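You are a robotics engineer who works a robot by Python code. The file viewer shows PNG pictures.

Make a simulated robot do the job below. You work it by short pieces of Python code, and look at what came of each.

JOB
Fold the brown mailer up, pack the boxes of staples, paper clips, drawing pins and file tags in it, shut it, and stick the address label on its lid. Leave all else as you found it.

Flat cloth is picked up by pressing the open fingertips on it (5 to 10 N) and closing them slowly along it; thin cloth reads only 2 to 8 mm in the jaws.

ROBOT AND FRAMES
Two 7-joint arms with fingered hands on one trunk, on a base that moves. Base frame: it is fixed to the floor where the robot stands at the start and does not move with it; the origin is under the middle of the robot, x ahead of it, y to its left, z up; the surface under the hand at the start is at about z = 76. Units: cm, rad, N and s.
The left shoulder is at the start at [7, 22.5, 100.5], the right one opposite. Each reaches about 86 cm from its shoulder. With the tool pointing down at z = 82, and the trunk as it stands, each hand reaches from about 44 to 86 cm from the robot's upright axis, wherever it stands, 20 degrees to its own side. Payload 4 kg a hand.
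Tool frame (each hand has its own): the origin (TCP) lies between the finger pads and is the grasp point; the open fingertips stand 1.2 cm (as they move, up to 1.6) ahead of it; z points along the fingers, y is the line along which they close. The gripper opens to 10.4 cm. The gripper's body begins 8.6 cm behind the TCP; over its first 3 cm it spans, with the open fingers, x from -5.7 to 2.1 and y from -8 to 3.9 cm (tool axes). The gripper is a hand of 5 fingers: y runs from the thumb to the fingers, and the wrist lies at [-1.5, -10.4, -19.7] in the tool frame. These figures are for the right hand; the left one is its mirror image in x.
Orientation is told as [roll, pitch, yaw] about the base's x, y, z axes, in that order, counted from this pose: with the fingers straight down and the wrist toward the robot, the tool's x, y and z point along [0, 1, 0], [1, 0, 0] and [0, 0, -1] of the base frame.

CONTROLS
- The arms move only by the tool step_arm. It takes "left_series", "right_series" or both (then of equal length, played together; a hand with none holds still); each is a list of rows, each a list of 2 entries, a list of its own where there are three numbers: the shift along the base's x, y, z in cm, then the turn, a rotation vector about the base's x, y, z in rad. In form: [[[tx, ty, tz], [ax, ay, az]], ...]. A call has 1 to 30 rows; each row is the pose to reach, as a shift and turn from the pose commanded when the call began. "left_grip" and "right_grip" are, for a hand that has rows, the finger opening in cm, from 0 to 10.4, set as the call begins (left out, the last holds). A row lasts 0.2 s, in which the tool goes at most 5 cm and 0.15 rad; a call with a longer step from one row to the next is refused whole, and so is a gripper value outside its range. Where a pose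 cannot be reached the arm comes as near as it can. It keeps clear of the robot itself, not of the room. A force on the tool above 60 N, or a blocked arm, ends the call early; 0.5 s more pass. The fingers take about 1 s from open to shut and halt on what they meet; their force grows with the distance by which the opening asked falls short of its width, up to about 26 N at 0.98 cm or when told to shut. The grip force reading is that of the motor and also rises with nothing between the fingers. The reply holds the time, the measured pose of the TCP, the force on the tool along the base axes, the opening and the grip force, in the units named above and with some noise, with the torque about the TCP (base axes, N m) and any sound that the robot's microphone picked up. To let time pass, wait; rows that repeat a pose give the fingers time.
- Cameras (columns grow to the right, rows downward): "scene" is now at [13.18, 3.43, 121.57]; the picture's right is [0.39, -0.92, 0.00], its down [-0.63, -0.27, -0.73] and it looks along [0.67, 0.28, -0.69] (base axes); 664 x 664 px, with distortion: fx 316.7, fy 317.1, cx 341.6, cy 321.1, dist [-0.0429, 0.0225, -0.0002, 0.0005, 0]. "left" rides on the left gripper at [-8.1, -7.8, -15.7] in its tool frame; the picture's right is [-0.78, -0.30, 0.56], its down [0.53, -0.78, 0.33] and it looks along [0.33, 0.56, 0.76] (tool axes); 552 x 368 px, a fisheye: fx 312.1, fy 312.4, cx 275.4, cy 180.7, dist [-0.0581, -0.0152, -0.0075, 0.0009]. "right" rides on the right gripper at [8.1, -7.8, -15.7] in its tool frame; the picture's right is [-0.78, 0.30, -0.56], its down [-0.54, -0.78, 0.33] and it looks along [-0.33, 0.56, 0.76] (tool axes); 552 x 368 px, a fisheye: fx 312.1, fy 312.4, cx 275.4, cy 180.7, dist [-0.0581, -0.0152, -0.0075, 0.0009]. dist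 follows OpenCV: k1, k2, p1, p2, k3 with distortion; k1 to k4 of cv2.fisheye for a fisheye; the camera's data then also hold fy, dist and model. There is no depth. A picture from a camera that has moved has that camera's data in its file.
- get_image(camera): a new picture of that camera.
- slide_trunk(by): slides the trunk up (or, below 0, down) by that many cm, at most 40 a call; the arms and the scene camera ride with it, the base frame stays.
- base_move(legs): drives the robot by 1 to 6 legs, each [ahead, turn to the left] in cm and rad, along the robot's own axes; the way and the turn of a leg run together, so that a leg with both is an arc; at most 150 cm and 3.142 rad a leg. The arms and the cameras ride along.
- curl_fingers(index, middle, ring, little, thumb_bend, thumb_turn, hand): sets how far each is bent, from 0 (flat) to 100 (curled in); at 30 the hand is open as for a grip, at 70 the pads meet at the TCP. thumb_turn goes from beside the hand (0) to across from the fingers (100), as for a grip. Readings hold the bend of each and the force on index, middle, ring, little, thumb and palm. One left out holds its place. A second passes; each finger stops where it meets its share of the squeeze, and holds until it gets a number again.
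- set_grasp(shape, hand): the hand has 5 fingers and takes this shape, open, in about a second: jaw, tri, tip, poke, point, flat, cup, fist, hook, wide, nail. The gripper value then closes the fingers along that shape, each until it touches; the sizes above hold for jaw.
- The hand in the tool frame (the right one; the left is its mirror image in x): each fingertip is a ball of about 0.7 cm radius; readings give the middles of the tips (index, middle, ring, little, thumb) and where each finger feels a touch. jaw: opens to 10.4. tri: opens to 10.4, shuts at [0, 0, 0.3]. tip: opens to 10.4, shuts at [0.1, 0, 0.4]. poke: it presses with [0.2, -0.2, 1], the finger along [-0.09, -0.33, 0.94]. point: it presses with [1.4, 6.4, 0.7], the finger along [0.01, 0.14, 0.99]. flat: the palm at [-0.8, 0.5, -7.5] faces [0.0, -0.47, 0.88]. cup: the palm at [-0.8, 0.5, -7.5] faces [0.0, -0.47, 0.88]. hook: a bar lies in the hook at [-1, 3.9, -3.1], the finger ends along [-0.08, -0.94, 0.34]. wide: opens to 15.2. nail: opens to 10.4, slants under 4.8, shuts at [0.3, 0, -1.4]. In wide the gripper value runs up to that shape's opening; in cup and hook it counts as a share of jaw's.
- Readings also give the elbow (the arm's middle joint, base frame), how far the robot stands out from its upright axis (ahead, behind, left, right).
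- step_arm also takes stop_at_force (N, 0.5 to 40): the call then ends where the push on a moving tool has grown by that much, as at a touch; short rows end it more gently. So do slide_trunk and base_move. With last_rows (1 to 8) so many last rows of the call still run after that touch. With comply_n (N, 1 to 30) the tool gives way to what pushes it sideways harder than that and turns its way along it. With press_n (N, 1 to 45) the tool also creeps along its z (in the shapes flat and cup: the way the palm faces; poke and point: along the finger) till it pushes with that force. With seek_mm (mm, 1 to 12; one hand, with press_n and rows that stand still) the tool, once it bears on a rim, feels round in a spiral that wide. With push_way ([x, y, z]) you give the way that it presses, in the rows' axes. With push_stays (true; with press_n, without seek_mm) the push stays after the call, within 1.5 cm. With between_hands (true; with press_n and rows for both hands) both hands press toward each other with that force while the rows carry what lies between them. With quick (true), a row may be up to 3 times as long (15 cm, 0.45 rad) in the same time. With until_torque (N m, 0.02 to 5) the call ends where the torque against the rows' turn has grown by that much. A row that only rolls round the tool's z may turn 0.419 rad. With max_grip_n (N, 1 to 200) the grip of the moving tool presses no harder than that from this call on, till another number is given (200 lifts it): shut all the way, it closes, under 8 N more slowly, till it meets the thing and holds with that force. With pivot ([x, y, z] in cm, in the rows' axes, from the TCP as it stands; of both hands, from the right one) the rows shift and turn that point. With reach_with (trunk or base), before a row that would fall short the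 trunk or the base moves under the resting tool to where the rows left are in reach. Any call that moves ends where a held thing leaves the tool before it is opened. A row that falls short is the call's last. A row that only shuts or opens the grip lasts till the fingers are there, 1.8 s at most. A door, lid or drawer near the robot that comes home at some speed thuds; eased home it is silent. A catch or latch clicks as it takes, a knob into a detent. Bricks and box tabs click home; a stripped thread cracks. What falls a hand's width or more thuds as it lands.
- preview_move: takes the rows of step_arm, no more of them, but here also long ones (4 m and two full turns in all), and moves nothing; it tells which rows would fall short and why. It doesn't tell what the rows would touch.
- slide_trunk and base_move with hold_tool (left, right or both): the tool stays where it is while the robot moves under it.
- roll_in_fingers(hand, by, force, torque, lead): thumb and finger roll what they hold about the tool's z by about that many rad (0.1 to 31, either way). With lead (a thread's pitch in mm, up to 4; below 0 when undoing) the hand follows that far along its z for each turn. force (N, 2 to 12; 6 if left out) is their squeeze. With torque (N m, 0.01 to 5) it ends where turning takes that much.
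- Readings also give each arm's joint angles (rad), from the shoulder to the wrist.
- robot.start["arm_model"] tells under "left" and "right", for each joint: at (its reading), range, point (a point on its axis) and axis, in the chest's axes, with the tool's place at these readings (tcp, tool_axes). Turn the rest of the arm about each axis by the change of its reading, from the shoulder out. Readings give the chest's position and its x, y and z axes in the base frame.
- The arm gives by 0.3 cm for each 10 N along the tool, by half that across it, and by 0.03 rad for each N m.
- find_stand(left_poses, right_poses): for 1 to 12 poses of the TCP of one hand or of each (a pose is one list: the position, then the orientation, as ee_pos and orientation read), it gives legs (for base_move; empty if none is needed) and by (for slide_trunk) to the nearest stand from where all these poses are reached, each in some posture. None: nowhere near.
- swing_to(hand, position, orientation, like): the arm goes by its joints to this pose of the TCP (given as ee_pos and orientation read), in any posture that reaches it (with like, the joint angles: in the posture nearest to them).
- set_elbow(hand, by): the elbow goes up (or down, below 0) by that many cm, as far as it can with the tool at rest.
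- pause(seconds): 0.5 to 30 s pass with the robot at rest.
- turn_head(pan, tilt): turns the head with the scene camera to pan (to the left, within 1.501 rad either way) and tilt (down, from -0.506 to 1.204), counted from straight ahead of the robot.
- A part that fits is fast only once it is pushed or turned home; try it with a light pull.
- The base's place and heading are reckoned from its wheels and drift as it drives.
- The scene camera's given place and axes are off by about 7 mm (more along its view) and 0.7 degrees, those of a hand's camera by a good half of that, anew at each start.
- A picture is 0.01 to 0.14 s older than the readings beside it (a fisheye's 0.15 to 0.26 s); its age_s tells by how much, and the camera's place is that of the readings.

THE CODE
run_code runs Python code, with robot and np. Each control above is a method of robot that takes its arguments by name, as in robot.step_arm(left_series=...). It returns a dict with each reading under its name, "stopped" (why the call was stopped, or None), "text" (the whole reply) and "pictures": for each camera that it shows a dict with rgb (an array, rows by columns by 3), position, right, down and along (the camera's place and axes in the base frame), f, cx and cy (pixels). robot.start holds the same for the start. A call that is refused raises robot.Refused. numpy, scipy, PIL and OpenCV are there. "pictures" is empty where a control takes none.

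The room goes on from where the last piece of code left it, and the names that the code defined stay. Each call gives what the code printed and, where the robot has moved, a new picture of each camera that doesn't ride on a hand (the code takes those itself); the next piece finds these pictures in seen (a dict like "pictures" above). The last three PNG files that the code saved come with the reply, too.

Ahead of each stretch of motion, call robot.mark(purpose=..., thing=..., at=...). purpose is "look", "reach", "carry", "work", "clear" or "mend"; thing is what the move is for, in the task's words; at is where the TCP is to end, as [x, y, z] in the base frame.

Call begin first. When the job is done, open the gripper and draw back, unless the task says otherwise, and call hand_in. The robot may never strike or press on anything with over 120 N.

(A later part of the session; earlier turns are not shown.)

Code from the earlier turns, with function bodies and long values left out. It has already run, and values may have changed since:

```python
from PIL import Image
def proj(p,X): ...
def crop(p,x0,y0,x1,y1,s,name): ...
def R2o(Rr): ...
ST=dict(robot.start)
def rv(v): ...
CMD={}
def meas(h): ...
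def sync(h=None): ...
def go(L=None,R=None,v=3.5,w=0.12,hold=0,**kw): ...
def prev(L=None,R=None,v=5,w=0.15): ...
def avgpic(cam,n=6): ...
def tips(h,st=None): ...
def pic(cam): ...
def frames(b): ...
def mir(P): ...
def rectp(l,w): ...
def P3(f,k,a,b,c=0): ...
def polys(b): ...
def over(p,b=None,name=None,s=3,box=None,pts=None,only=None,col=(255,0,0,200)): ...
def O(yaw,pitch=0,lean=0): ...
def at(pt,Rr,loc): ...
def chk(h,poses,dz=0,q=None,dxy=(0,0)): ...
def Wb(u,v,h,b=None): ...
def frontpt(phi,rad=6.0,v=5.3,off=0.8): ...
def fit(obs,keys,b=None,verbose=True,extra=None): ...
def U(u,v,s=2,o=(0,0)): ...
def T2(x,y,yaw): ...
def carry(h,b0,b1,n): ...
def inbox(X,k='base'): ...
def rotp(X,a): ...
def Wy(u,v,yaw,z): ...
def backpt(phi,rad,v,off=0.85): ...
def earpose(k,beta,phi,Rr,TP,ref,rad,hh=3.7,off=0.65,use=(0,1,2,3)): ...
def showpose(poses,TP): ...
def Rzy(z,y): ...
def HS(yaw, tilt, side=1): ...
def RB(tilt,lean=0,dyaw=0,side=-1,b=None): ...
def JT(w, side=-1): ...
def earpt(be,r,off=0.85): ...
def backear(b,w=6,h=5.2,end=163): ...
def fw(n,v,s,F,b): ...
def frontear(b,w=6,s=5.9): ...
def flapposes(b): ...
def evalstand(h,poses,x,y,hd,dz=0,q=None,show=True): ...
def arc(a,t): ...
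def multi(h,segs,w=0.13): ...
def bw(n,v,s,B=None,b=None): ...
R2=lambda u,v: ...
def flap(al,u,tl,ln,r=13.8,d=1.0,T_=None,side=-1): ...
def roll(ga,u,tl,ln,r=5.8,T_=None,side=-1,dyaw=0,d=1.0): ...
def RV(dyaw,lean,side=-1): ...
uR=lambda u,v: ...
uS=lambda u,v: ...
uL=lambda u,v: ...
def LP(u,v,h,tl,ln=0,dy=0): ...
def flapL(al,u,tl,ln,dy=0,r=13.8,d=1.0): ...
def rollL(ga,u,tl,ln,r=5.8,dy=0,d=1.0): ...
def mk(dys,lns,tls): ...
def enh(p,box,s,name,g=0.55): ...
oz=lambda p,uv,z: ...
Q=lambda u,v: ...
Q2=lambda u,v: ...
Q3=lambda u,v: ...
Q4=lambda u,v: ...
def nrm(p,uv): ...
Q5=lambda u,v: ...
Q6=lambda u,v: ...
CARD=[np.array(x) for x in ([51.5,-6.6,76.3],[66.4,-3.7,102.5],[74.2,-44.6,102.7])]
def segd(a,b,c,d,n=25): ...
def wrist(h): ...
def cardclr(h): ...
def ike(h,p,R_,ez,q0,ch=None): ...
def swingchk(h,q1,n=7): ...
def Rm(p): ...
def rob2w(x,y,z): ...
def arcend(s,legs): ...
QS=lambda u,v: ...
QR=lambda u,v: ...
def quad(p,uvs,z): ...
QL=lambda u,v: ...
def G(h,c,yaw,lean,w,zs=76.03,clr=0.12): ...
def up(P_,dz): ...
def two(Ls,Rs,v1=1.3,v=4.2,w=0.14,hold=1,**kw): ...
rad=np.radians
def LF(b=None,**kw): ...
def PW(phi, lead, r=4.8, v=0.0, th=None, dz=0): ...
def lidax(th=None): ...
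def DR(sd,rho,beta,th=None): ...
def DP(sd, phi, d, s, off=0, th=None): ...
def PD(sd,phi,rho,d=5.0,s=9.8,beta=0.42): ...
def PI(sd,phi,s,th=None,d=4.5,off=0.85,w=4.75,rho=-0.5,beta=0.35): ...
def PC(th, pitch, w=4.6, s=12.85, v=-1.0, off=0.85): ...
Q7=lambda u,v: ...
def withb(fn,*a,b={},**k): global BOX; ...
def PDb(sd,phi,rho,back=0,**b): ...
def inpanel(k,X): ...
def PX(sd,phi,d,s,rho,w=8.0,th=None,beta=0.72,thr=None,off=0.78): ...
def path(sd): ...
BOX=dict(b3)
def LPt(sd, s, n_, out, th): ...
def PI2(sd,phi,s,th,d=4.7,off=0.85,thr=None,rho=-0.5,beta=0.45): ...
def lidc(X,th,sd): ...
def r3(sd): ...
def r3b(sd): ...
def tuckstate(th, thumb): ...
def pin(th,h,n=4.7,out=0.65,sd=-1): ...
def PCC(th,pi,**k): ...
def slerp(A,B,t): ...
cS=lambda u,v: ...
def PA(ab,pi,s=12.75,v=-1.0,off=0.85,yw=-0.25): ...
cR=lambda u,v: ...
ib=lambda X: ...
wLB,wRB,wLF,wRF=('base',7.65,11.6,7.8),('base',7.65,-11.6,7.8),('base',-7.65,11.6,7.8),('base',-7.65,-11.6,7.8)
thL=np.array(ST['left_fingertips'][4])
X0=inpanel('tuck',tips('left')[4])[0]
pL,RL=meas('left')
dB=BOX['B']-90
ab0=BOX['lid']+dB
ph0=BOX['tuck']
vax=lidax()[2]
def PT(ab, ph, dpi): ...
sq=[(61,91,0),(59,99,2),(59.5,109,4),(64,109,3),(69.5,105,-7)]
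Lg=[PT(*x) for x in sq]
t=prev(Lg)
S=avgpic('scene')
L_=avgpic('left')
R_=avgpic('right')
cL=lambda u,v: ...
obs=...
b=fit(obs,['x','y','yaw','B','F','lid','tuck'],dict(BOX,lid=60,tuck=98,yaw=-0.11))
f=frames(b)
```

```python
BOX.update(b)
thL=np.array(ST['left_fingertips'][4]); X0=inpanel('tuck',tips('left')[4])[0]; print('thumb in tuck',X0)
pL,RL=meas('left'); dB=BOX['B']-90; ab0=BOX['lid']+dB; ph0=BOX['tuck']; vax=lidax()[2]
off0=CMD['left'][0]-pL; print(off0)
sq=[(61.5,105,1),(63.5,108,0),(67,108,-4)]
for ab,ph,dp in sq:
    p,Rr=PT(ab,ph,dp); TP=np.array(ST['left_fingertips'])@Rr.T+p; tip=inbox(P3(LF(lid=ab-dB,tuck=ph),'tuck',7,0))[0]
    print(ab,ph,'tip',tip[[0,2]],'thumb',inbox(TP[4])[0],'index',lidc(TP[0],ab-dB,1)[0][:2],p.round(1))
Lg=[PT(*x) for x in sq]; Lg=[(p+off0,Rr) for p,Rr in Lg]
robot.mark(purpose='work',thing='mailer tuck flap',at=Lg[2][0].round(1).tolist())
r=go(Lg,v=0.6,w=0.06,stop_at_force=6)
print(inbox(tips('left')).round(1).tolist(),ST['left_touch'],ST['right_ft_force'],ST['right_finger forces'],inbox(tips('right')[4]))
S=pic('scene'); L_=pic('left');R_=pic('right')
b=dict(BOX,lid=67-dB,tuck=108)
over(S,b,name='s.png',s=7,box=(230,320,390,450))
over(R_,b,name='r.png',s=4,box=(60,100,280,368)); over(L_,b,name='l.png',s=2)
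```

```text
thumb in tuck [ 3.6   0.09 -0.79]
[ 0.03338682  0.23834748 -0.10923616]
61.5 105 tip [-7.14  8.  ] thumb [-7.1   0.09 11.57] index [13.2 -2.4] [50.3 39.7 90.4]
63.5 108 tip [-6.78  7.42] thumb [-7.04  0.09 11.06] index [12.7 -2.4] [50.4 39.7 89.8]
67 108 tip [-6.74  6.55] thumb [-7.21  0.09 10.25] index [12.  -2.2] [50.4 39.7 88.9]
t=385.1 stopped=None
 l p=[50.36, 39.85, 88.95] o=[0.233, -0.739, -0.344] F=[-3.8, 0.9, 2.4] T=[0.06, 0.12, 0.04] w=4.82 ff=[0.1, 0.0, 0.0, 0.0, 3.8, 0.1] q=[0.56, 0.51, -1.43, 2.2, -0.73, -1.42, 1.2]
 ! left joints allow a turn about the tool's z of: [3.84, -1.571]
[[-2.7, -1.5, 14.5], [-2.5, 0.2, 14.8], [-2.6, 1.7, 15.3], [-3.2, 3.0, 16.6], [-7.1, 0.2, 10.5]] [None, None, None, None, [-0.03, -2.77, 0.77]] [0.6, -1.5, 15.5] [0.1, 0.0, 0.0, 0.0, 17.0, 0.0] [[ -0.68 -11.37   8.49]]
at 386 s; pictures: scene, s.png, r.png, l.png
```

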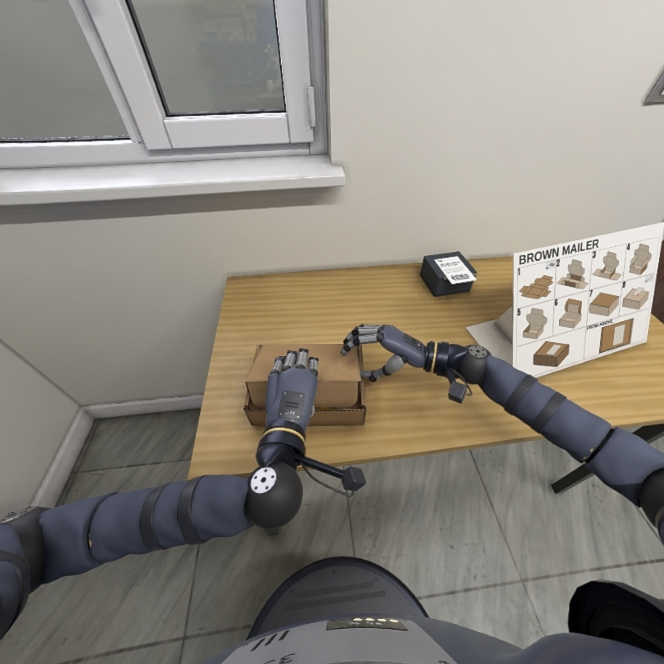

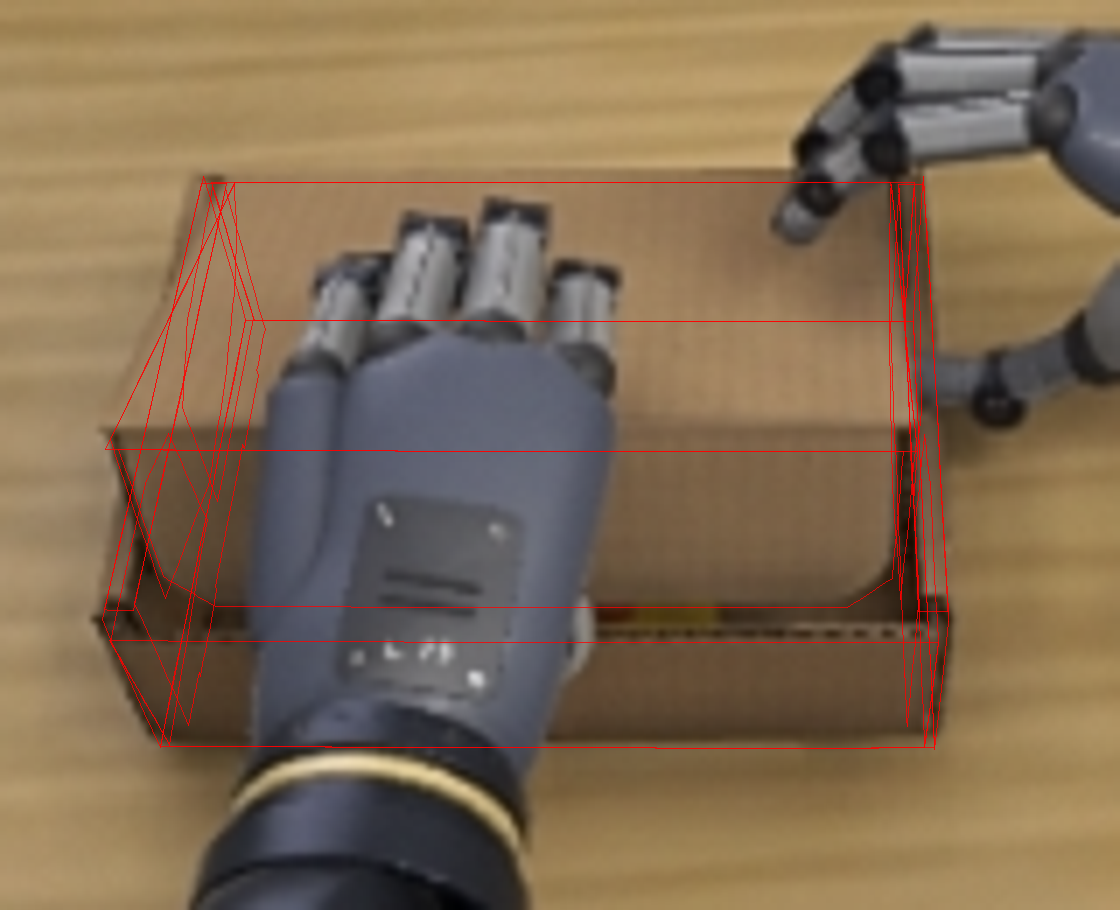

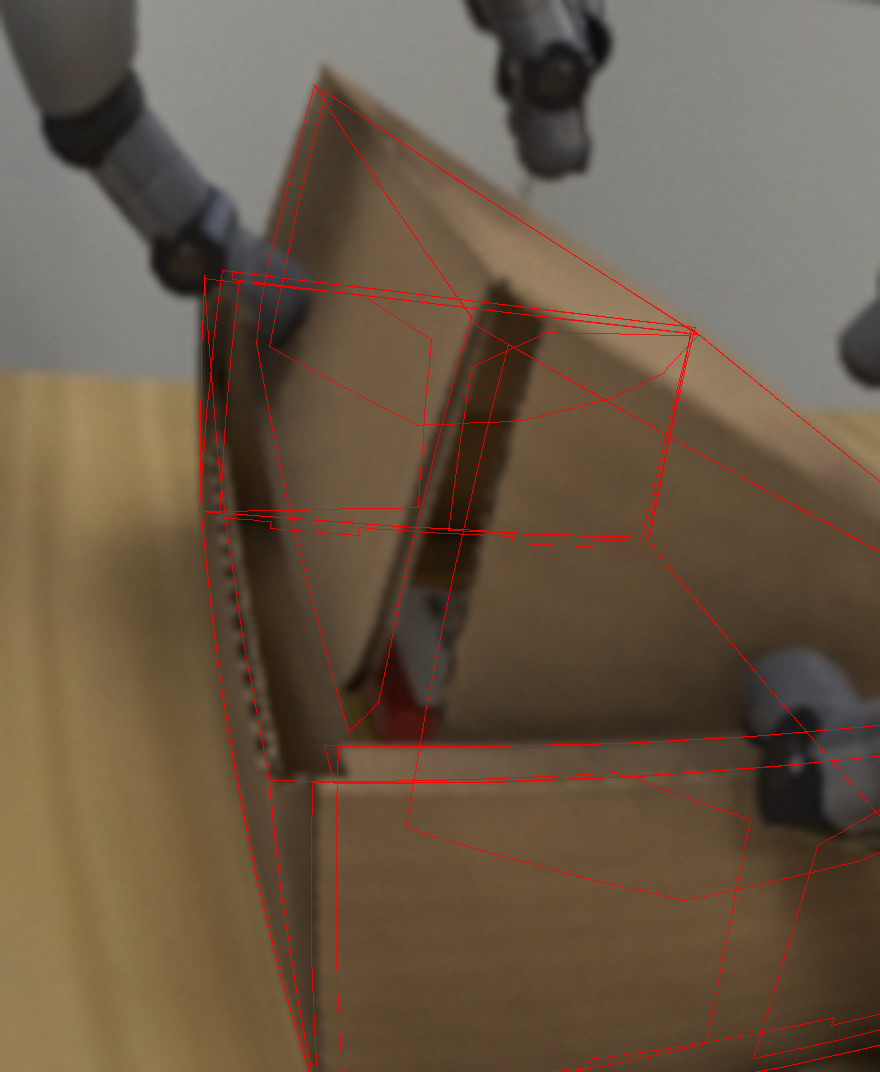

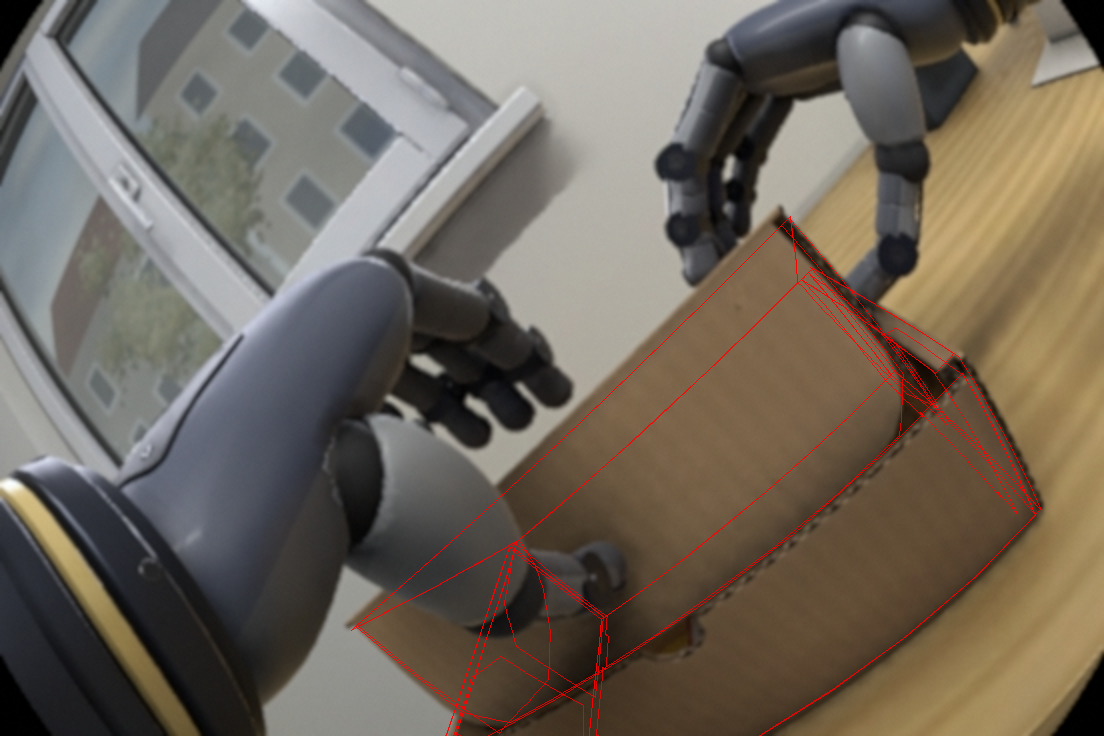

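```python
BOX.update(lid=65-dB,tuck=108)
thL=np.array(ST['left_fingertips'][4]); ixL=np.array(ST['left_fingertips'][0]); X0=inpanel('tuck',tips('left')[4])[0]; print('thumb in tuck',X0)
pL,RL=meas('left'); ab0=65; ph0=108
def PI3(ab,s,dpi,v=-1.4,off=0.85): return at(P3(LF(lid=ab-dB),'lid',s,v,-off),rv(-vax*rad(dpi))@RL,ixL)
Lh=[PT(69,105,-4),PI3(72,11.5,-11),PI3(76,11.7,-19),PI3(80,12.0,-27)]
Li=[PI3(85,12.4,-34),PI3(88.5,12.6,-38)]
for (p,Rr),ab in zip(Lh+Li,[69,72,76,80,85,88.5]):
    TP=np.array(ST['left_fingertips'])@Rr.T+p; tb=inbox(TP[4])[0]
    print(ab,'phi',np.round(tuckstate(ab-dB,TP[4])),'thumb',tb,'clr',round(np.hypot(tb[0]+8.3,tb[2]-7.7),1),'fing',lidc(TP[:4],ab-dB,1)[:,:2].tolist())
t=prev(Lh+Li); assert 'short' not in t
robot.mark(purpose='work',thing='mailer lid',at=Lh[-1][0].round(1).tolist())
r=go(Lh,v=0.9,w=0.09)
print(inbox(tips('left')).round(1).tolist(),ST['left_touch'],ST['right_ft_force'],ST['right_finger forces'],inbox(tips('right')[4]))
S=pic('scene'); L_=pic('left');R_=pic('right')
b=dict(BOX,lid=80-dB,tuck=90)
over(S,b,name='s.png',s=7,box=(230,320,390,450))
over(R_,b,name='r.png',s=4,box=(60,100,280,368)); over(L_,b,name='l.png',s=2)
```

```text
thumb in tuck [ 3.65  0.18 -0.76]
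69 phi [106.   4.] thumb [-7.45  0.18  9.55] clr 2.0 fing [[11.6, -1.5], [11.5, -1.8], [11.8, -2.2], [12.7, -3.3]]
72 phi [94.  4.] thumb [-8.27  0.25  8.98] clr 1.3 fing [[11.5, -0.9], [11.4, -1.2], [11.5, -1.6], [12.3, -2.9]]
76 phi [75.  3.] thumb [-9.12  0.25  9.02] clr 1.6 fing [[11.7, -0.9], [11.5, -1.2], [11.6, -1.6], [12.1, -3.0]]
80 phi [49.  3.] thumb [-9.92  0.25  9.07] clr 2.1 fing [[12.0, -0.9], [11.7, -1.1], [11.7, -1.6], [11.9, -3.0]]
85 phi [23.  3.] thumb [-10.68   0.25   8.8 ] clr 2.6 fing [[12.4, -0.8], [12.1, -1.0], [12.0, -1.5], [11.8, -3.0]]
88.5 phi [9. 4.] thumb [-11.02   0.25   8.47] clr 2.8 fing [[12.6, -0.8], [12.3, -1.0], [12.1, -1.4], [11.8, -2.9]]
every row is in reach
left fingertips at the last pose, as now bent (base frame): [[50.7, 38.8, 85.0], [51.2, 40.4, 85.2], [51.6, 42.0, 85.6], [52.1, 43.3, 87.1], [44.7, 41.2, 84.6]]
t=387.5 stopped=None
 l p=[48.59, 40.08, 86.67] o=[0.121, -0.28, -0.285] F=[3.2, 0.8, 4.0] T=[-0.07, -0.15, 0.06] w=4.98 ff=[3.5, 1.2, 0.1, 0.1, 0.0, 0.0] q=[0.63, 0.45, -1.24, 2.24, -0.11, -1.6, 1.01]
 ! left joints allow a turn about the tool's z of: [4.712, -1.047]
[[-3.7, -1.5, 11.0], [-3.6, 0.2, 11.1], [-3.6, 1.8, 11.6], [-3.5, 3.1, 13.0], [-9.9, 0.2, 9.4]] [[-0.99, 3.59, 1.26], [0.73, 3.14, 1.29], None, None, None] [-2.3, -0.7, 14.0] [0.0, 0.0, 0.1, 0.1, 21.0, 0.0] [[ -0.79 -11.19   8.54]]
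at 388 s; pictures: scene, s.png, r.png, l.png
```

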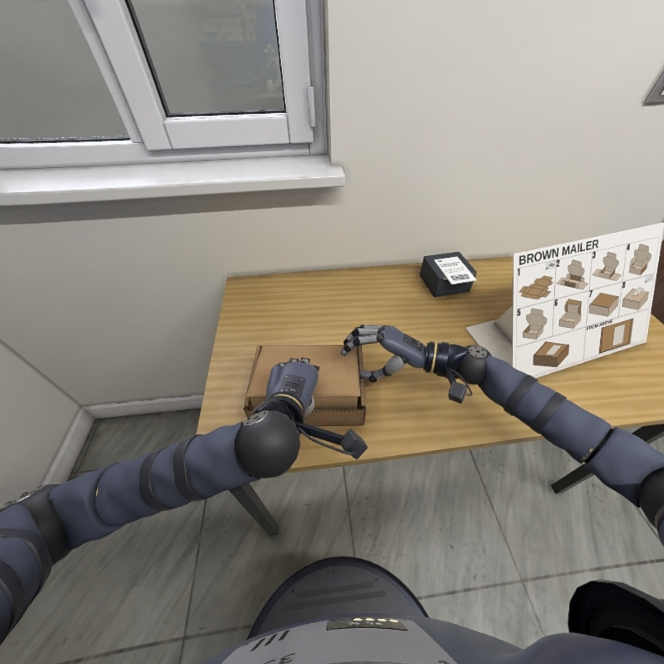

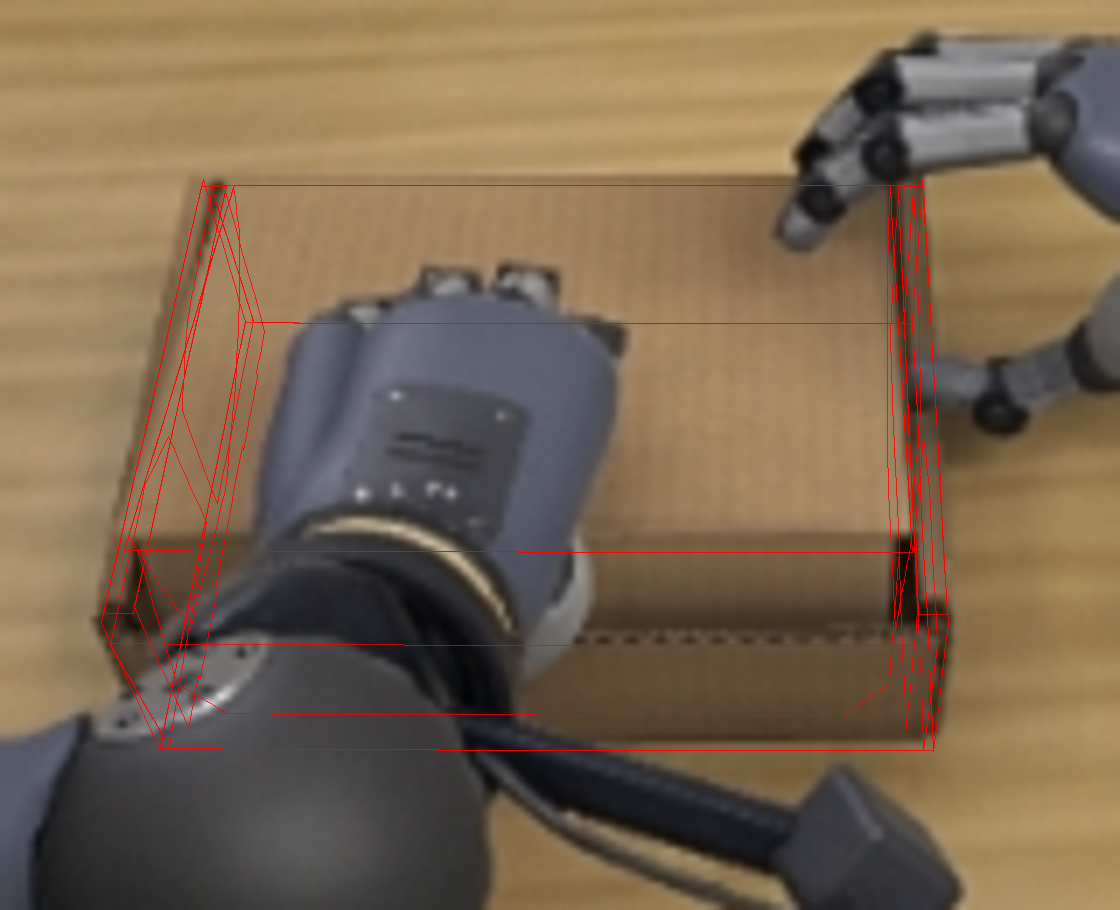

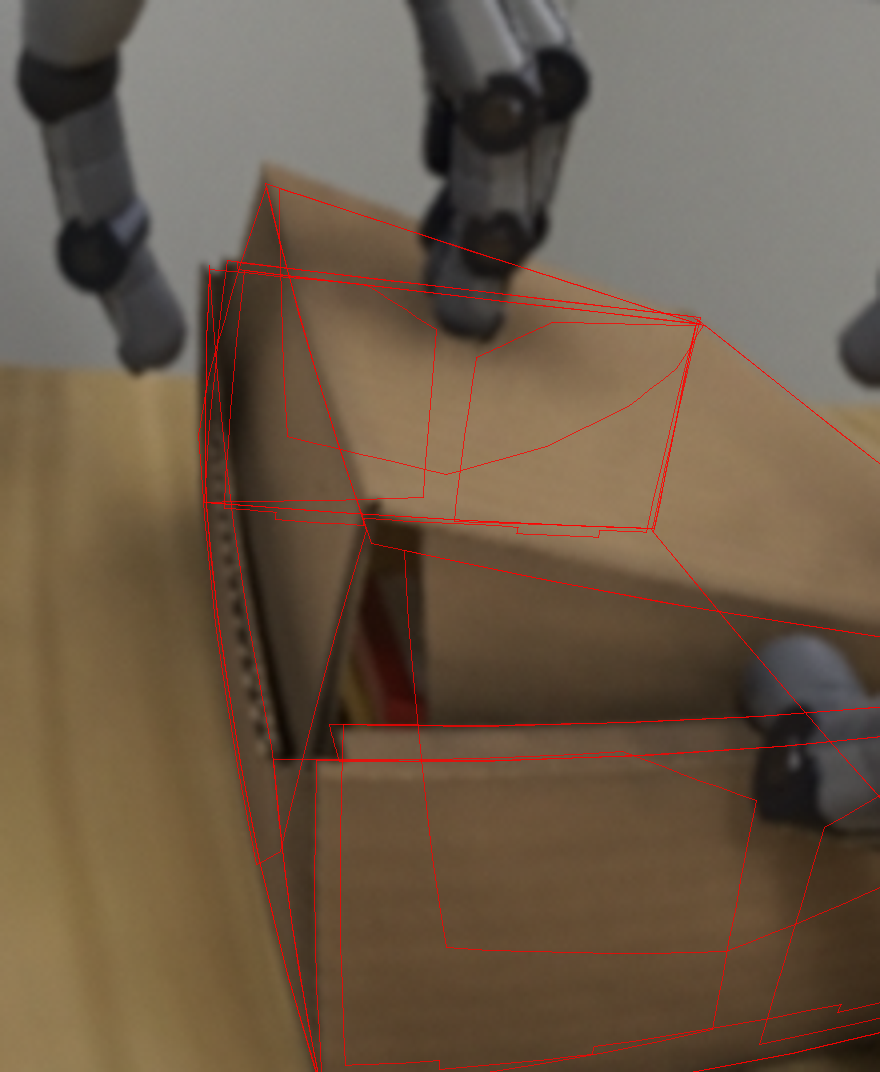

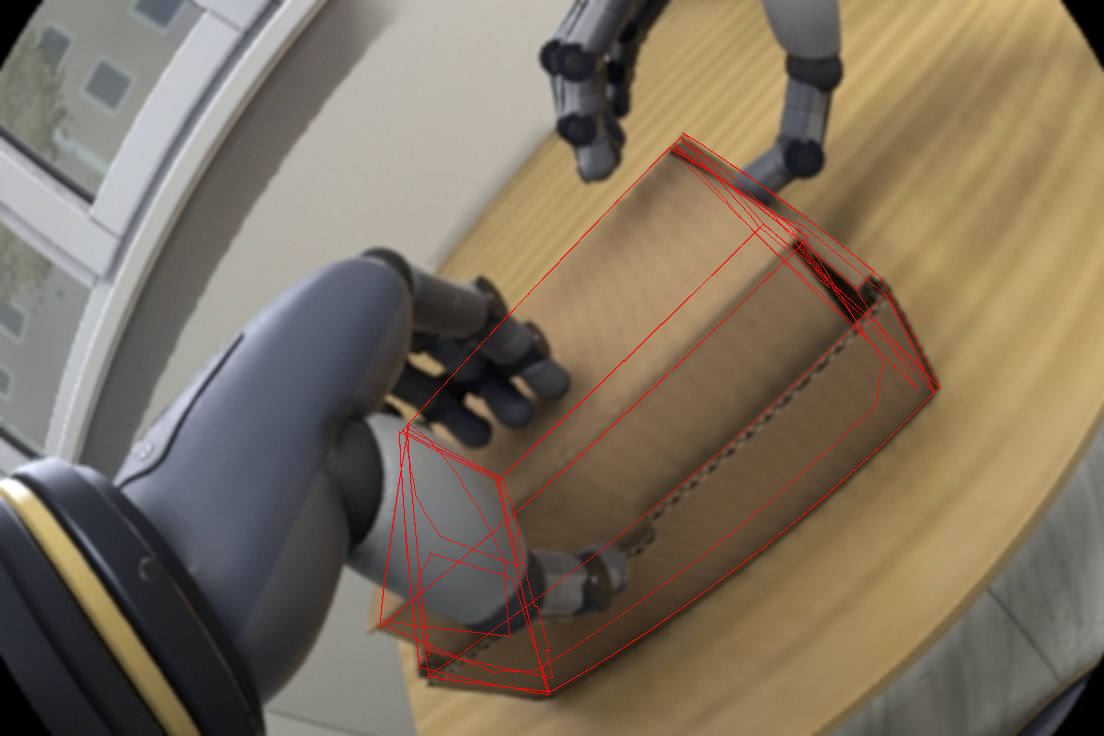

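```python
sync('right'); pR,RR_=CMD['right']
Rw=[(pR+[0,-1.2,1.8],RR_),(np.array([52,25,94.]),RR_),(np.array([45,22,97.]),slerp(RR_,O(1.1,0.3),0.5))]
Li=[PI3(82,11.9,-29),PI3(85.5,11.8,-33),PI3(89,11.8,-37)]
t=prev(Li,Rw); assert 'short' not in t
robot.mark(purpose='work',thing='mailer lid',at=Li[-1][0].round(1).tolist())
r=go(Li,Rw,v=2.6,w=0.1)
print(inbox(tips('left')).round(1).tolist())
r=go([CMD['left']],hold=4,press_n=10,push_way=[0,0,-1])
print(r['text'][-200:])
print(inbox(tips('left')).round(1).tolist(),ST['left_touch'])
S=pic('scene'); L_=pic('left');R_=pic('right')
b=dict(BOX,lid=90-dB,tuck=85)
over(S,b,name='s.png',s=7,box=(230,320,390,450))
over(R_,b,name='r.png',s=2); over(L_,b,name='l.png',s=2)
```

```text
every row is in reach
left fingertips at the last pose, as now bent (base frame): [[51.7, 38.7, 84.9], [52.0, 40.4, 85.1], [52.4, 41.9, 85.5], [52.8, 43.2, 86.9], [45.6, 41.1, 84.3]]
right fingertips at the last pose, as now bent (base frame): [[46.0, 24.7, 97.8], [47.5, 23.9, 97.4], [48.9, 23.1, 97.6], [50.2, 21.8, 98.3], [43.6, 20.1, 94.9]]
t=389.6 stopped=None
 l p=[48.49, 40.06, 85.14] o=[0.09, -0.105, -0.282] F=[-2.2, -0.6, 2.1] T=[0.01, -0.08, 0.02] w=4.77 ff=[1.9, 0.1, 0.1, 0.0, 0.0, 0.0] q=[0.66, 0.42, -1.18, 2.17, 0.12, -1.63, 0.97]
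 r p=[44.8, 21.95, 96.13] o=[0.226, -0.56, 0.97] F=[0.6, 0.0, 0.1] T=[0.04, 0.0, -0.01] w=4.91 ff=[0.0, 0.0, 0.0, 0.1, 0.0, 0.0] q=[0.38, 1.37, -0.69, 2.21, 2.26, -0.45, -0.92]
 ! left joints allow a turn about the tool's z of: [4.363, -0.524]
 ! right joints allow a turn about the tool's z of: [0.175, -3.142]
[[-3.9, -1.4, 8.8], [-3.8, 0.2, 9.0], [-3.5, 1.7, 9.4], [-3.2, 3.0, 10.8], [-10.1, 0.2, 8.3]]
t=390.8 stopped=None
 l p=[48.64, 40.06, 84.52] o=[0.089, -0.113, -0.282] F=[0.0, 0.2, 7.2] T=[-0.12, -0.19, 0.0] w=4.78 ff=[7.1, 0.0, 0.0, 0.0, 0.1, 0.1] q=[0.65, 0.43, -1.18, 2.16, 0.1, -1.61, 0.98]
 ! left joints allow a turn about the tool's z of: [4.363, -0.873]
 37.91, -0.005]
stands out: [50.5, 27.0, 41.6, 62.0]
chest position: [4.42, 38.11, 117.82]
chest axes: [[1.0, -0.0055, 0.0006], [0.0055, 1.0, 0.0], [-0.0006, 0.0, 1.0]]
head pan, tilt: [-0.098, 0.801]
[[-3.8, -1.4, 8.2], [-3.7, 0.2, 8.4], [-3.4, 1.8, 8.8], [-3.0, 3.1, 10.2], [-10.0, 0.2, 7.6]] [[-0.91, 3.48, 1.24], None, None, None, None]
at 391 s; pictures: scene, s.png, r.png, l.png
```

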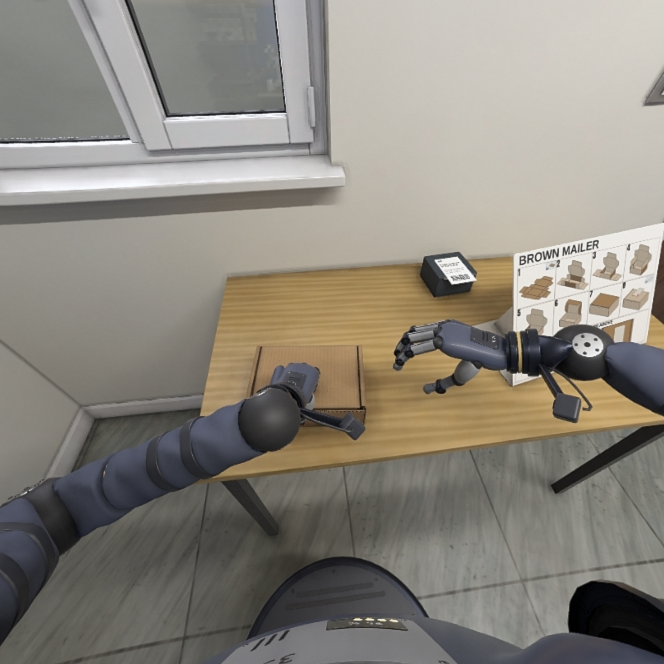

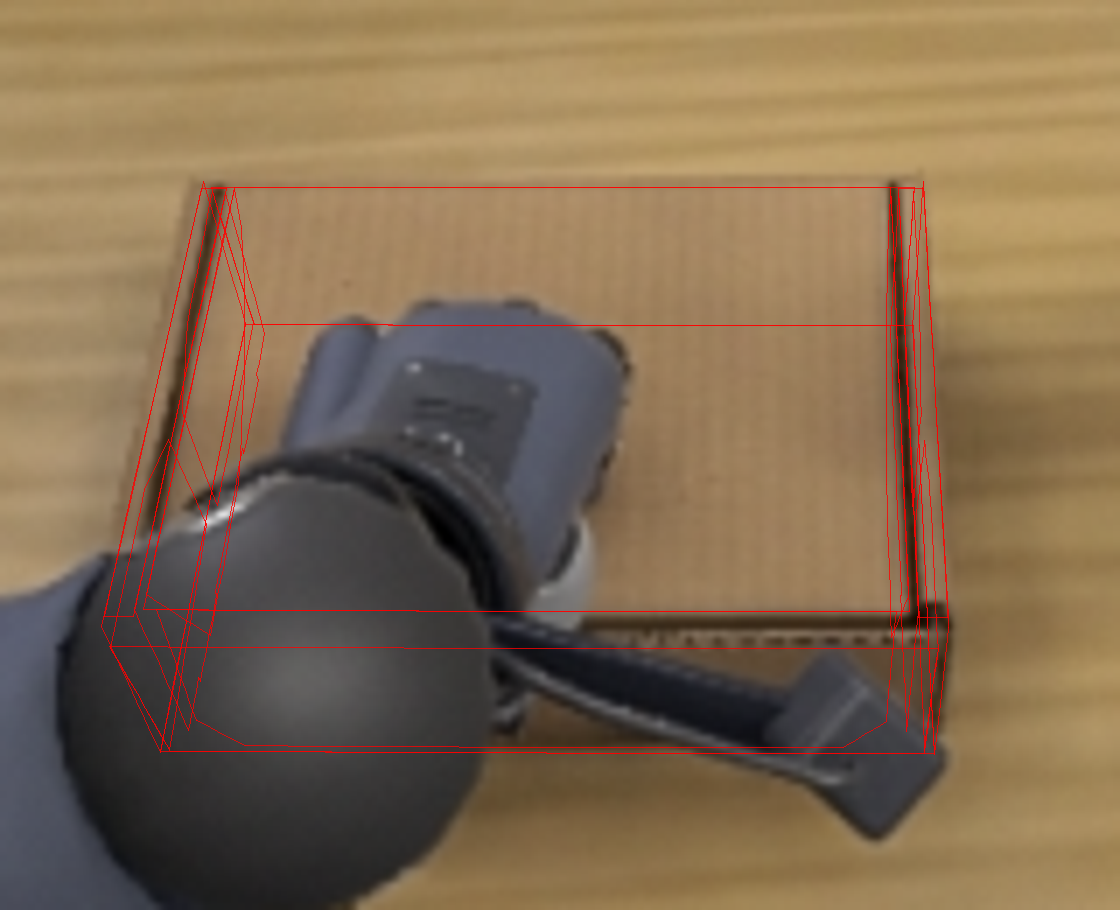

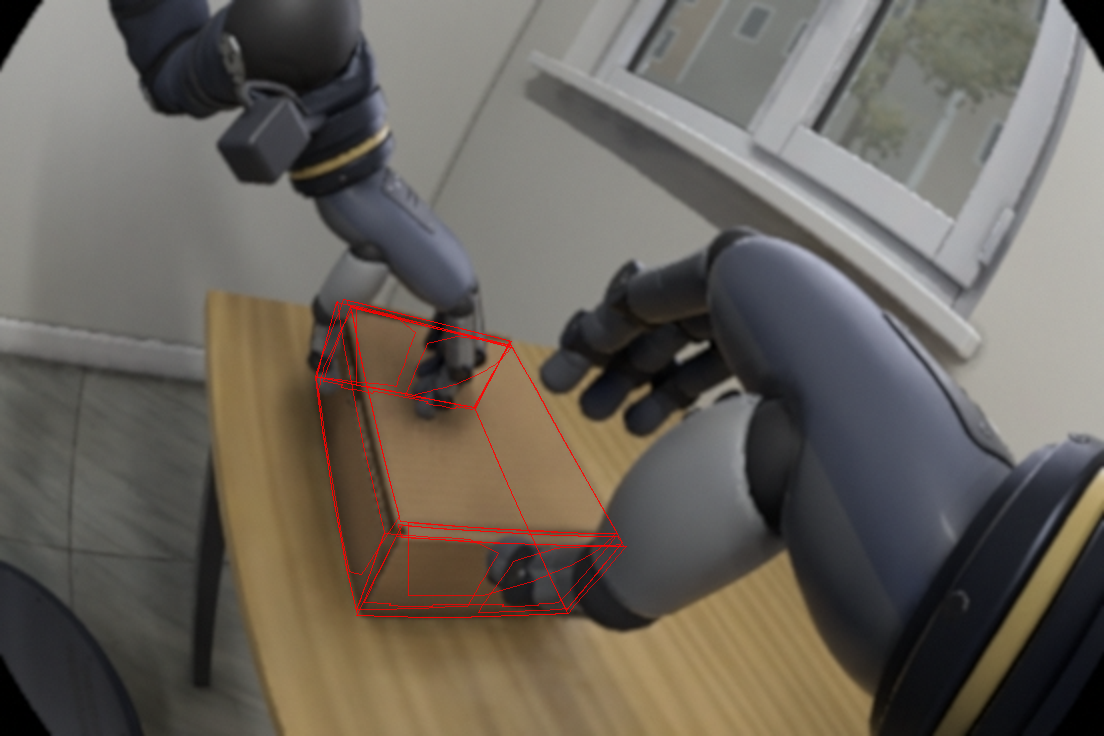

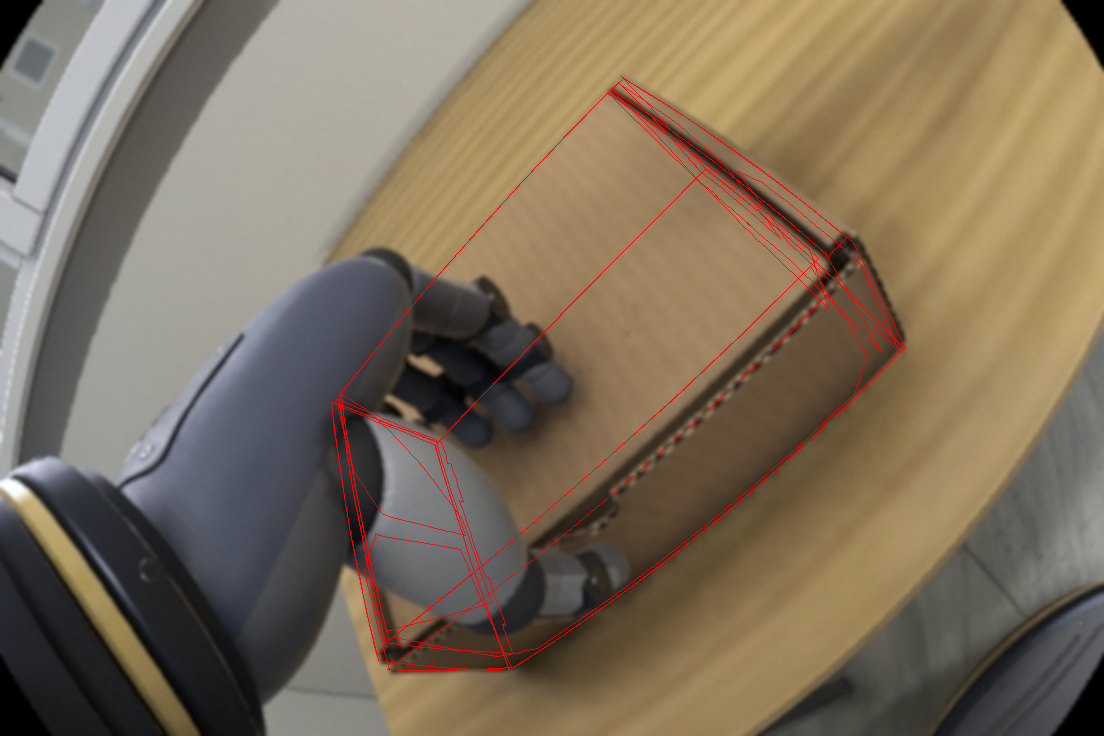

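```python
def cropat(p,X,half,s,name):
    uv=proj(p,np.array(X)).round().astype(int); box=(uv[0]-half,uv[1]-half,uv[0]+half,uv[1]+half); crop(p,*box,s,name); return box
for n in ['RpG','RpH','RpE','RpF','SD']:
    p=globals()[n]; print(n,np.round(p['position'],1),proj(p,np.array([84,-4,83.3])).round())
ims=[]
for n in ['RpG','RpH','RpE','RpF']:
    p=globals()[n]; uv=proj(p,np.array([86,-4,82])).round().astype(int); ims.append(Image.fromarray(p['rgb']).crop((uv[0]-90,uv[1]-90,uv[0]+90,uv[1]+90)).resize((600,600),Image.BICUBIC))
M=Image.new('RGB',(1200,1200)); [M.paste(im,((i%2)*600,(i//2)*600)) for i,im in enumerate(ims)]; M.save('a.png')
S=avgpic('scene'); print(cropat(S,[87,-4,82],40,14,'b.png'))
```

```text
RpG [ 52.8  25.5 110.7] [432.  85.]
RpH [ 49.5  32.4 110.7] [332.  56.]
RpE [82.2 21.7 99.9] [402. 332.]
RpF [60.7 12.6 97.2] [354. 156.]
SD [ 28.7  36.8 138.1] [476. 302.]
(np.int64(414), np.int64(234), np.int64(494), np.int64(314))
at 391 s; pictures: a.png, b.png
```

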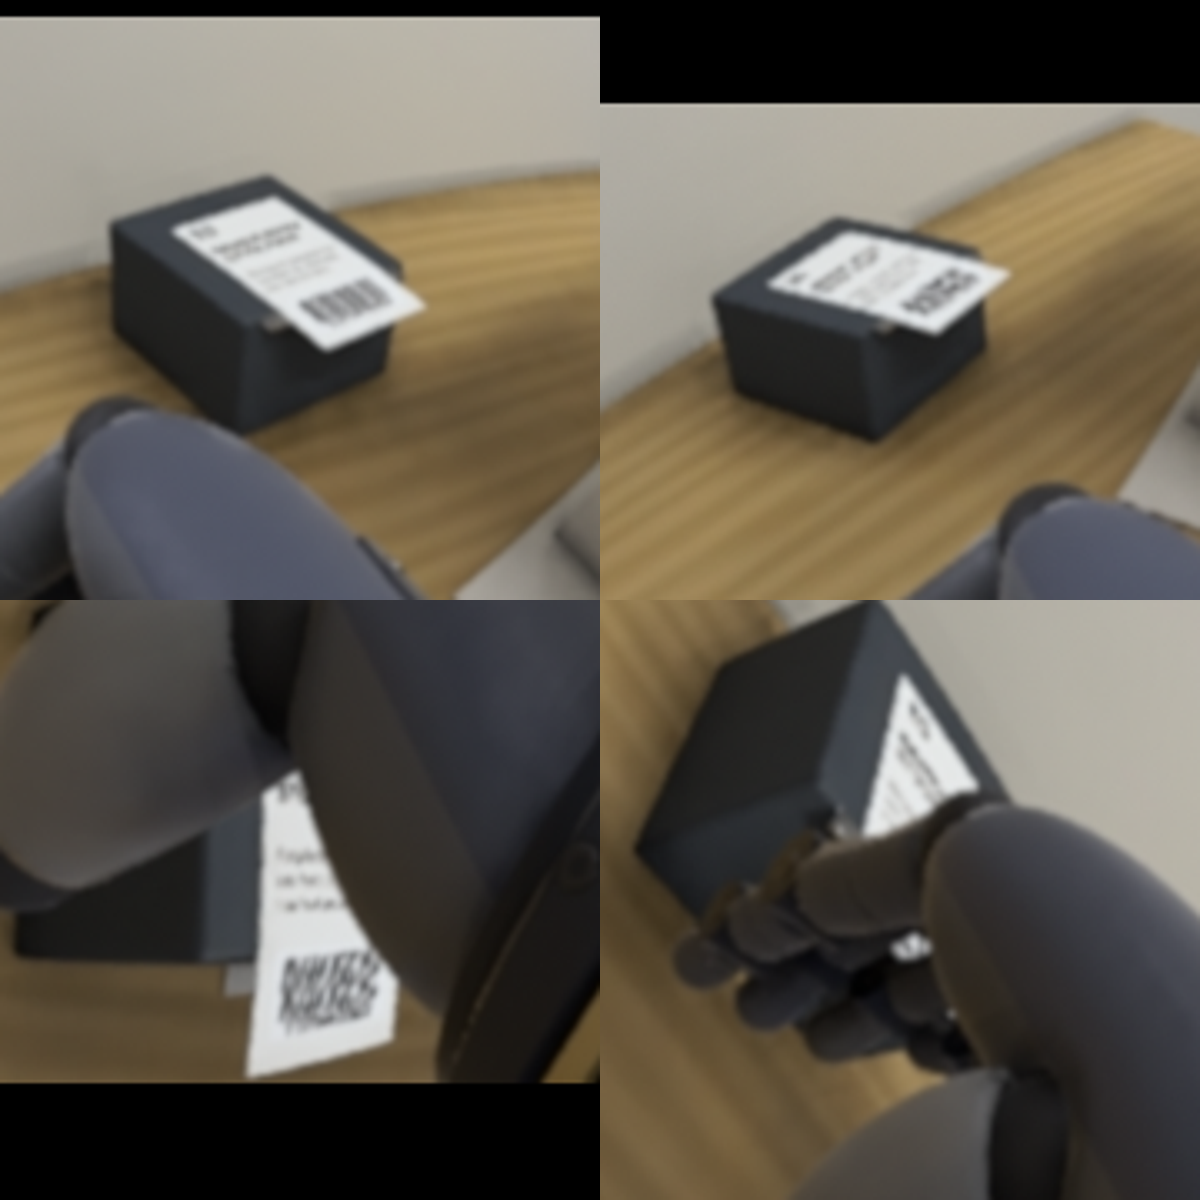

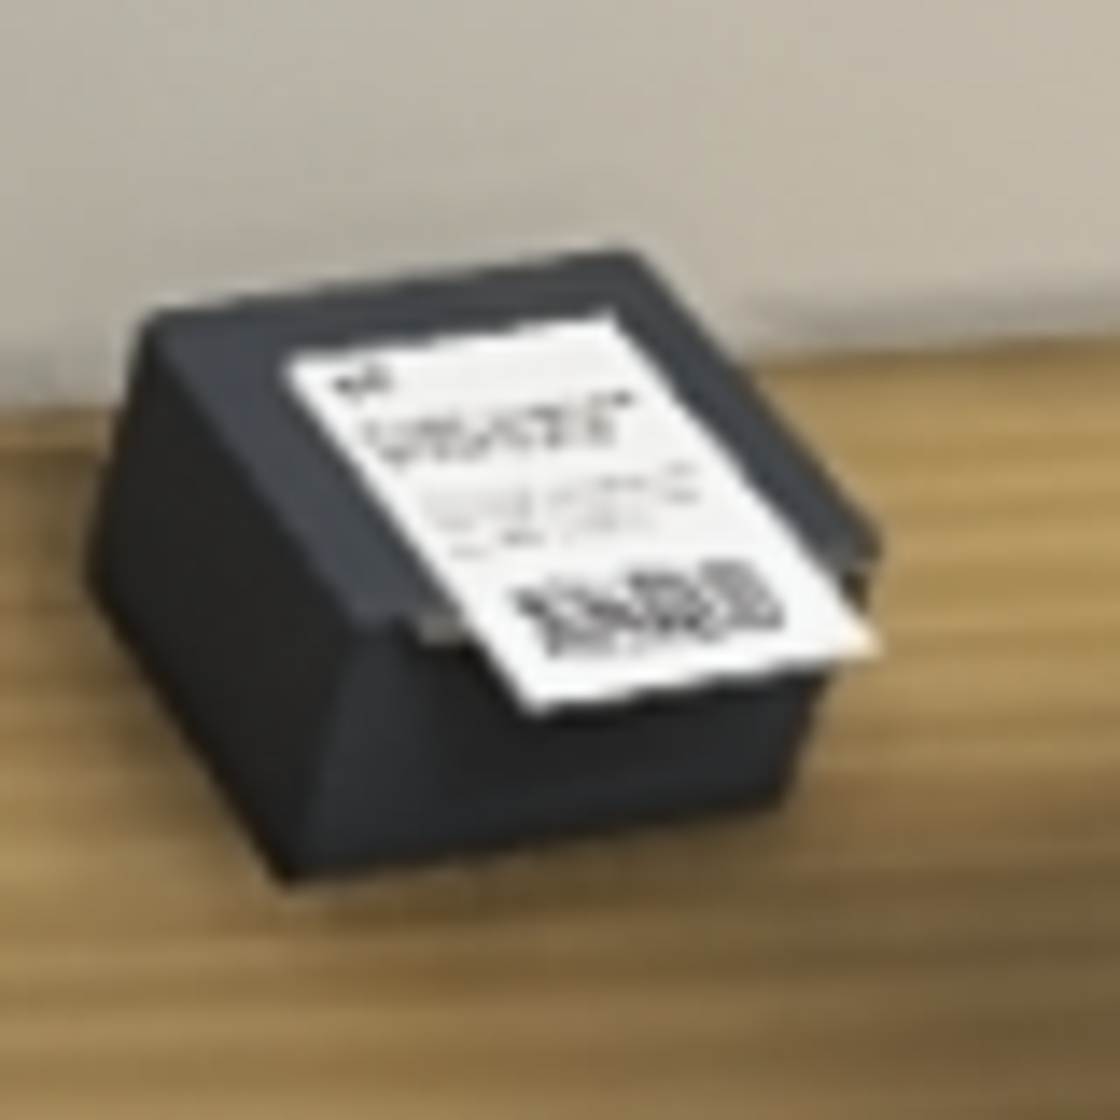

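```python
LAB=dict(c=np.array([80.65,-4.3,83.6]),yaw=0.11)   # middle of the free end
def lab_axes(yaw): return np.array([np.cos(yaw),np.sin(yaw),0]),np.array([-np.sin(yaw),np.cos(yaw),0])
def RLab(yaw,skew,t): return rv(lab_axes(yaw)[1]*rad(t))@O(yaw-skew,np.pi/2)
def parts(P_):
    p,Rr=P_; return dict(wr=p+Rr@[1.5,-10.4,-19.7],cam=p+Rr@[-8.1,-7.8,-15.7],body=p+Rr@[0,-8,-10],thb=p+Rr@[0,-5.5,-6])
a_,c_=lab_axes(LAB['yaw'])
for skew in (0.5,0.6,0.7):
  for t in (30,35):
    P_=at(LAB['c']+a_*1.3+c_*0.6,RLab(LAB['yaw'],skew,t),[0,0,0.35]); d=parts(P_)
    print(skew,t,R2o(P_[1]).round(2),{k:v.round(1).tolist() for k,v in d.items()},'camclr',round(segd(d['cam'],d['cam']+.01,CARD[0],CARD[1]),1),'wrclr',round(segd(d['wr'],d['wr']+.01,CARD[0],CARD[1]),1))
PIN=at(LAB['c']+a_*1.3+c_*0.6,RLab(LAB['yaw'],0.65,33),[0,0,0.35])
PLC=at(Wb(-4.8,-1.4,7.8+4.5),RLab(BOX['yaw'],0.65,33),[0,0,0.35]); print(PLC[0],parts(PLC))
s0=ST['robot x, y, heading']
for d_,al in((6,-0.7),(10,-0.6),(12,-0.5),(14,-0.6),(14,-0.45),(10,-0.8)):
    e=arcend(s0,[(d_,al)]); print((d_,al),e.round(2))
    for dz in (5,-3):
        print(' dz',dz,end=' '); w=evalstand('left',[(PIN[0]+[-10,12,10],PIN[1]),PIN],*e,dz=dz,show=False); print(w[-1].round(2),end=' | ')
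    print()
e=arcend(s0,[(13,-0.55)]); evalstand('left',[(PIN[0]+[-10,12,10],PIN[1]),PIN,(PIN[0]+[-10,12,10],PIN[1]),up(PLC,8),PLC],*e,dz=2)
evalstand('left',[up(PLC,8),PLC],*s0,dz=2)
```

```text
0.5 30 [-0.5  -1.05  0.11] {'wr': [61.0, 5.1, 83.0], 'cam': [62.5, -5.1, 85.8], 'body': [69.5, 0.1, 81.2], 'thb': [74.0, -1.4, 81.6]} camclr 4.8 wrclr 11.7
0.5 35 [-0.5  -0.96  0.11] {'wr': [61.0, 5.1, 84.8], 'cam': [62.7, -5.1, 87.5], 'body': [69.4, 0.1, 82.3], 'thb': [73.9, -1.4, 82.3]} camclr 4.2 wrclr 11.3
0.6 30 [-0.6  -1.05  0.11] {'wr': [61.8, 6.9, 82.4], 'cam': [62.4, -3.3, 85.8], 'body': [69.9, 1.0, 80.9], 'thb': [74.2, -0.8, 81.5]} camclr 5.2 wrclr 13.7
0.6 35 [-0.6  -0.96  0.11] {'wr': [61.8, 6.9, 84.1], 'cam': [62.7, -3.3, 87.4], 'body': [69.7, 1.0, 81.9], 'thb': [74.1, -0.8, 82.1]} camclr 4.6 wrclr 13.3
0.7 30 [-0.7  -1.05  0.11] {'wr': [62.8, 8.5, 81.8], 'cam': [62.5, -1.5, 85.6], 'body': [70.4, 1.9, 80.6], 'thb': [74.5, -0.3, 81.3]} camclr 6.2 wrclr 15.7
0.7 35 [-0.7  -0.96  0.11] {'wr': [62.7, 8.5, 83.3], 'cam': [62.7, -1.5, 87.2], 'body': [70.1, 1.9, 81.6], 'thb': [74.3, -0.3, 81.9]} camclr 5.7 wrclr 15.2
[50.38983501 39.05674099 88.75175241] {'wr': array([33.9046613 , 54.09945673, 88.07665904]), 'cam': array([32.00469812, 44.18609917, 91.68712741]), 'body': array([40.09758846, 46.29799587, 86.37817098]), 'thb': array([43.83560417, 43.44388804, 86.74053416])}
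(6, -0.7) [ 9.81 35.87 -0.7 ]
 dz 5 [ 0.    0.   62.65  0.43] |  dz -3 [ 0.    0.   58.63  0.55] | 
(10, -0.6) [13.7  34.95 -0.6 ]
 dz 5 [ 0.    0.   62.04  0.37] |  dz -3 [ 0.    0.   57.98  0.47] | 
(12, -0.5) [15.79 34.91 -0.5 ]
 dz 5 [ 0.    0.   62.97  0.23] |  dz -3 [ 0.    0.   58.96  0.36] | 
(14, -0.6) [17.45 33.77 -0.6 ]
 dz 5 [ 0.    0.   59.49  0.43] |  dz -3 [ 0.    0.   55.23  0.5 ] | 
(14, -0.45) [17.82 34.75 -0.46]
 dz 5 [ 0.    0.   62.88  0.18] |  dz -3 [ 0.    0.   58.87  0.31] | 
(10, -0.8) [13.25 34.07 -0.8 ]
 dz 5 [ 0.    0.   57.85  0.64] |  dz -3 [ 0.    0.   53.47  0.69] | 
l [71.6  8.6 93.8] err 0.0 0.00 q [ 0.43  0.33 -0.92  1.87 -1.06 -1.14  1.68] m 0.64 d 41 elb [51. 50. 86.] wr [52. 20. 93.]
l [81.6 -3.4 83.8] err 0.0 0.00 q [ 0.72 -0.01 -0.97  0.88 -1.34 -0.93  2.27] m 0.39 d 60 elb [52. 36. 90.] wr [62.  8. 83.]
l [71.6  8.6 93.8] err 0.0 0.00 q [ 0.37  0.28 -0.84  1.87 -1.1  -1.07  1.63] m 0.64 d 41 elb [49. 50. 85.] wr [52. 20. 93.]
l [50.4 39.1 96.8] err 5.4 0.15 q [-0.67  1.41 -1.02  2.51 -1.89 -1.53  2.28] m 0.00 d 24 elb [ 48.  79. 109.] wr [35. 57. 92.]
l [50.4 39.1 88.8] err 0.0 0.00 q [-0.38  1.25 -1.25  2.41 -1.86 -1.52  2.36] m 0.11 d 27 elb [ 47.  78. 103.] wr [34. 54. 88.]
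l [50.4 39.1 96.8] err 0.0 0.00 q [ 0.17  0.65 -0.76  2.3  -0.63 -0.42  1.5 ] m 0.22 d 30 elb [17. 79. 88.] wr [34. 54. 96.]
l [50.4 39.1 88.8] err 0.0 0.00 q [-0.11  0.43 -0.55  2.1  -0.81 -0.07  1.45] m 0.42 d 35 elb [10. 73. 84.] wr [34. 54. 88.]
at 391 s; pictures: none, as the robot has not moved
```

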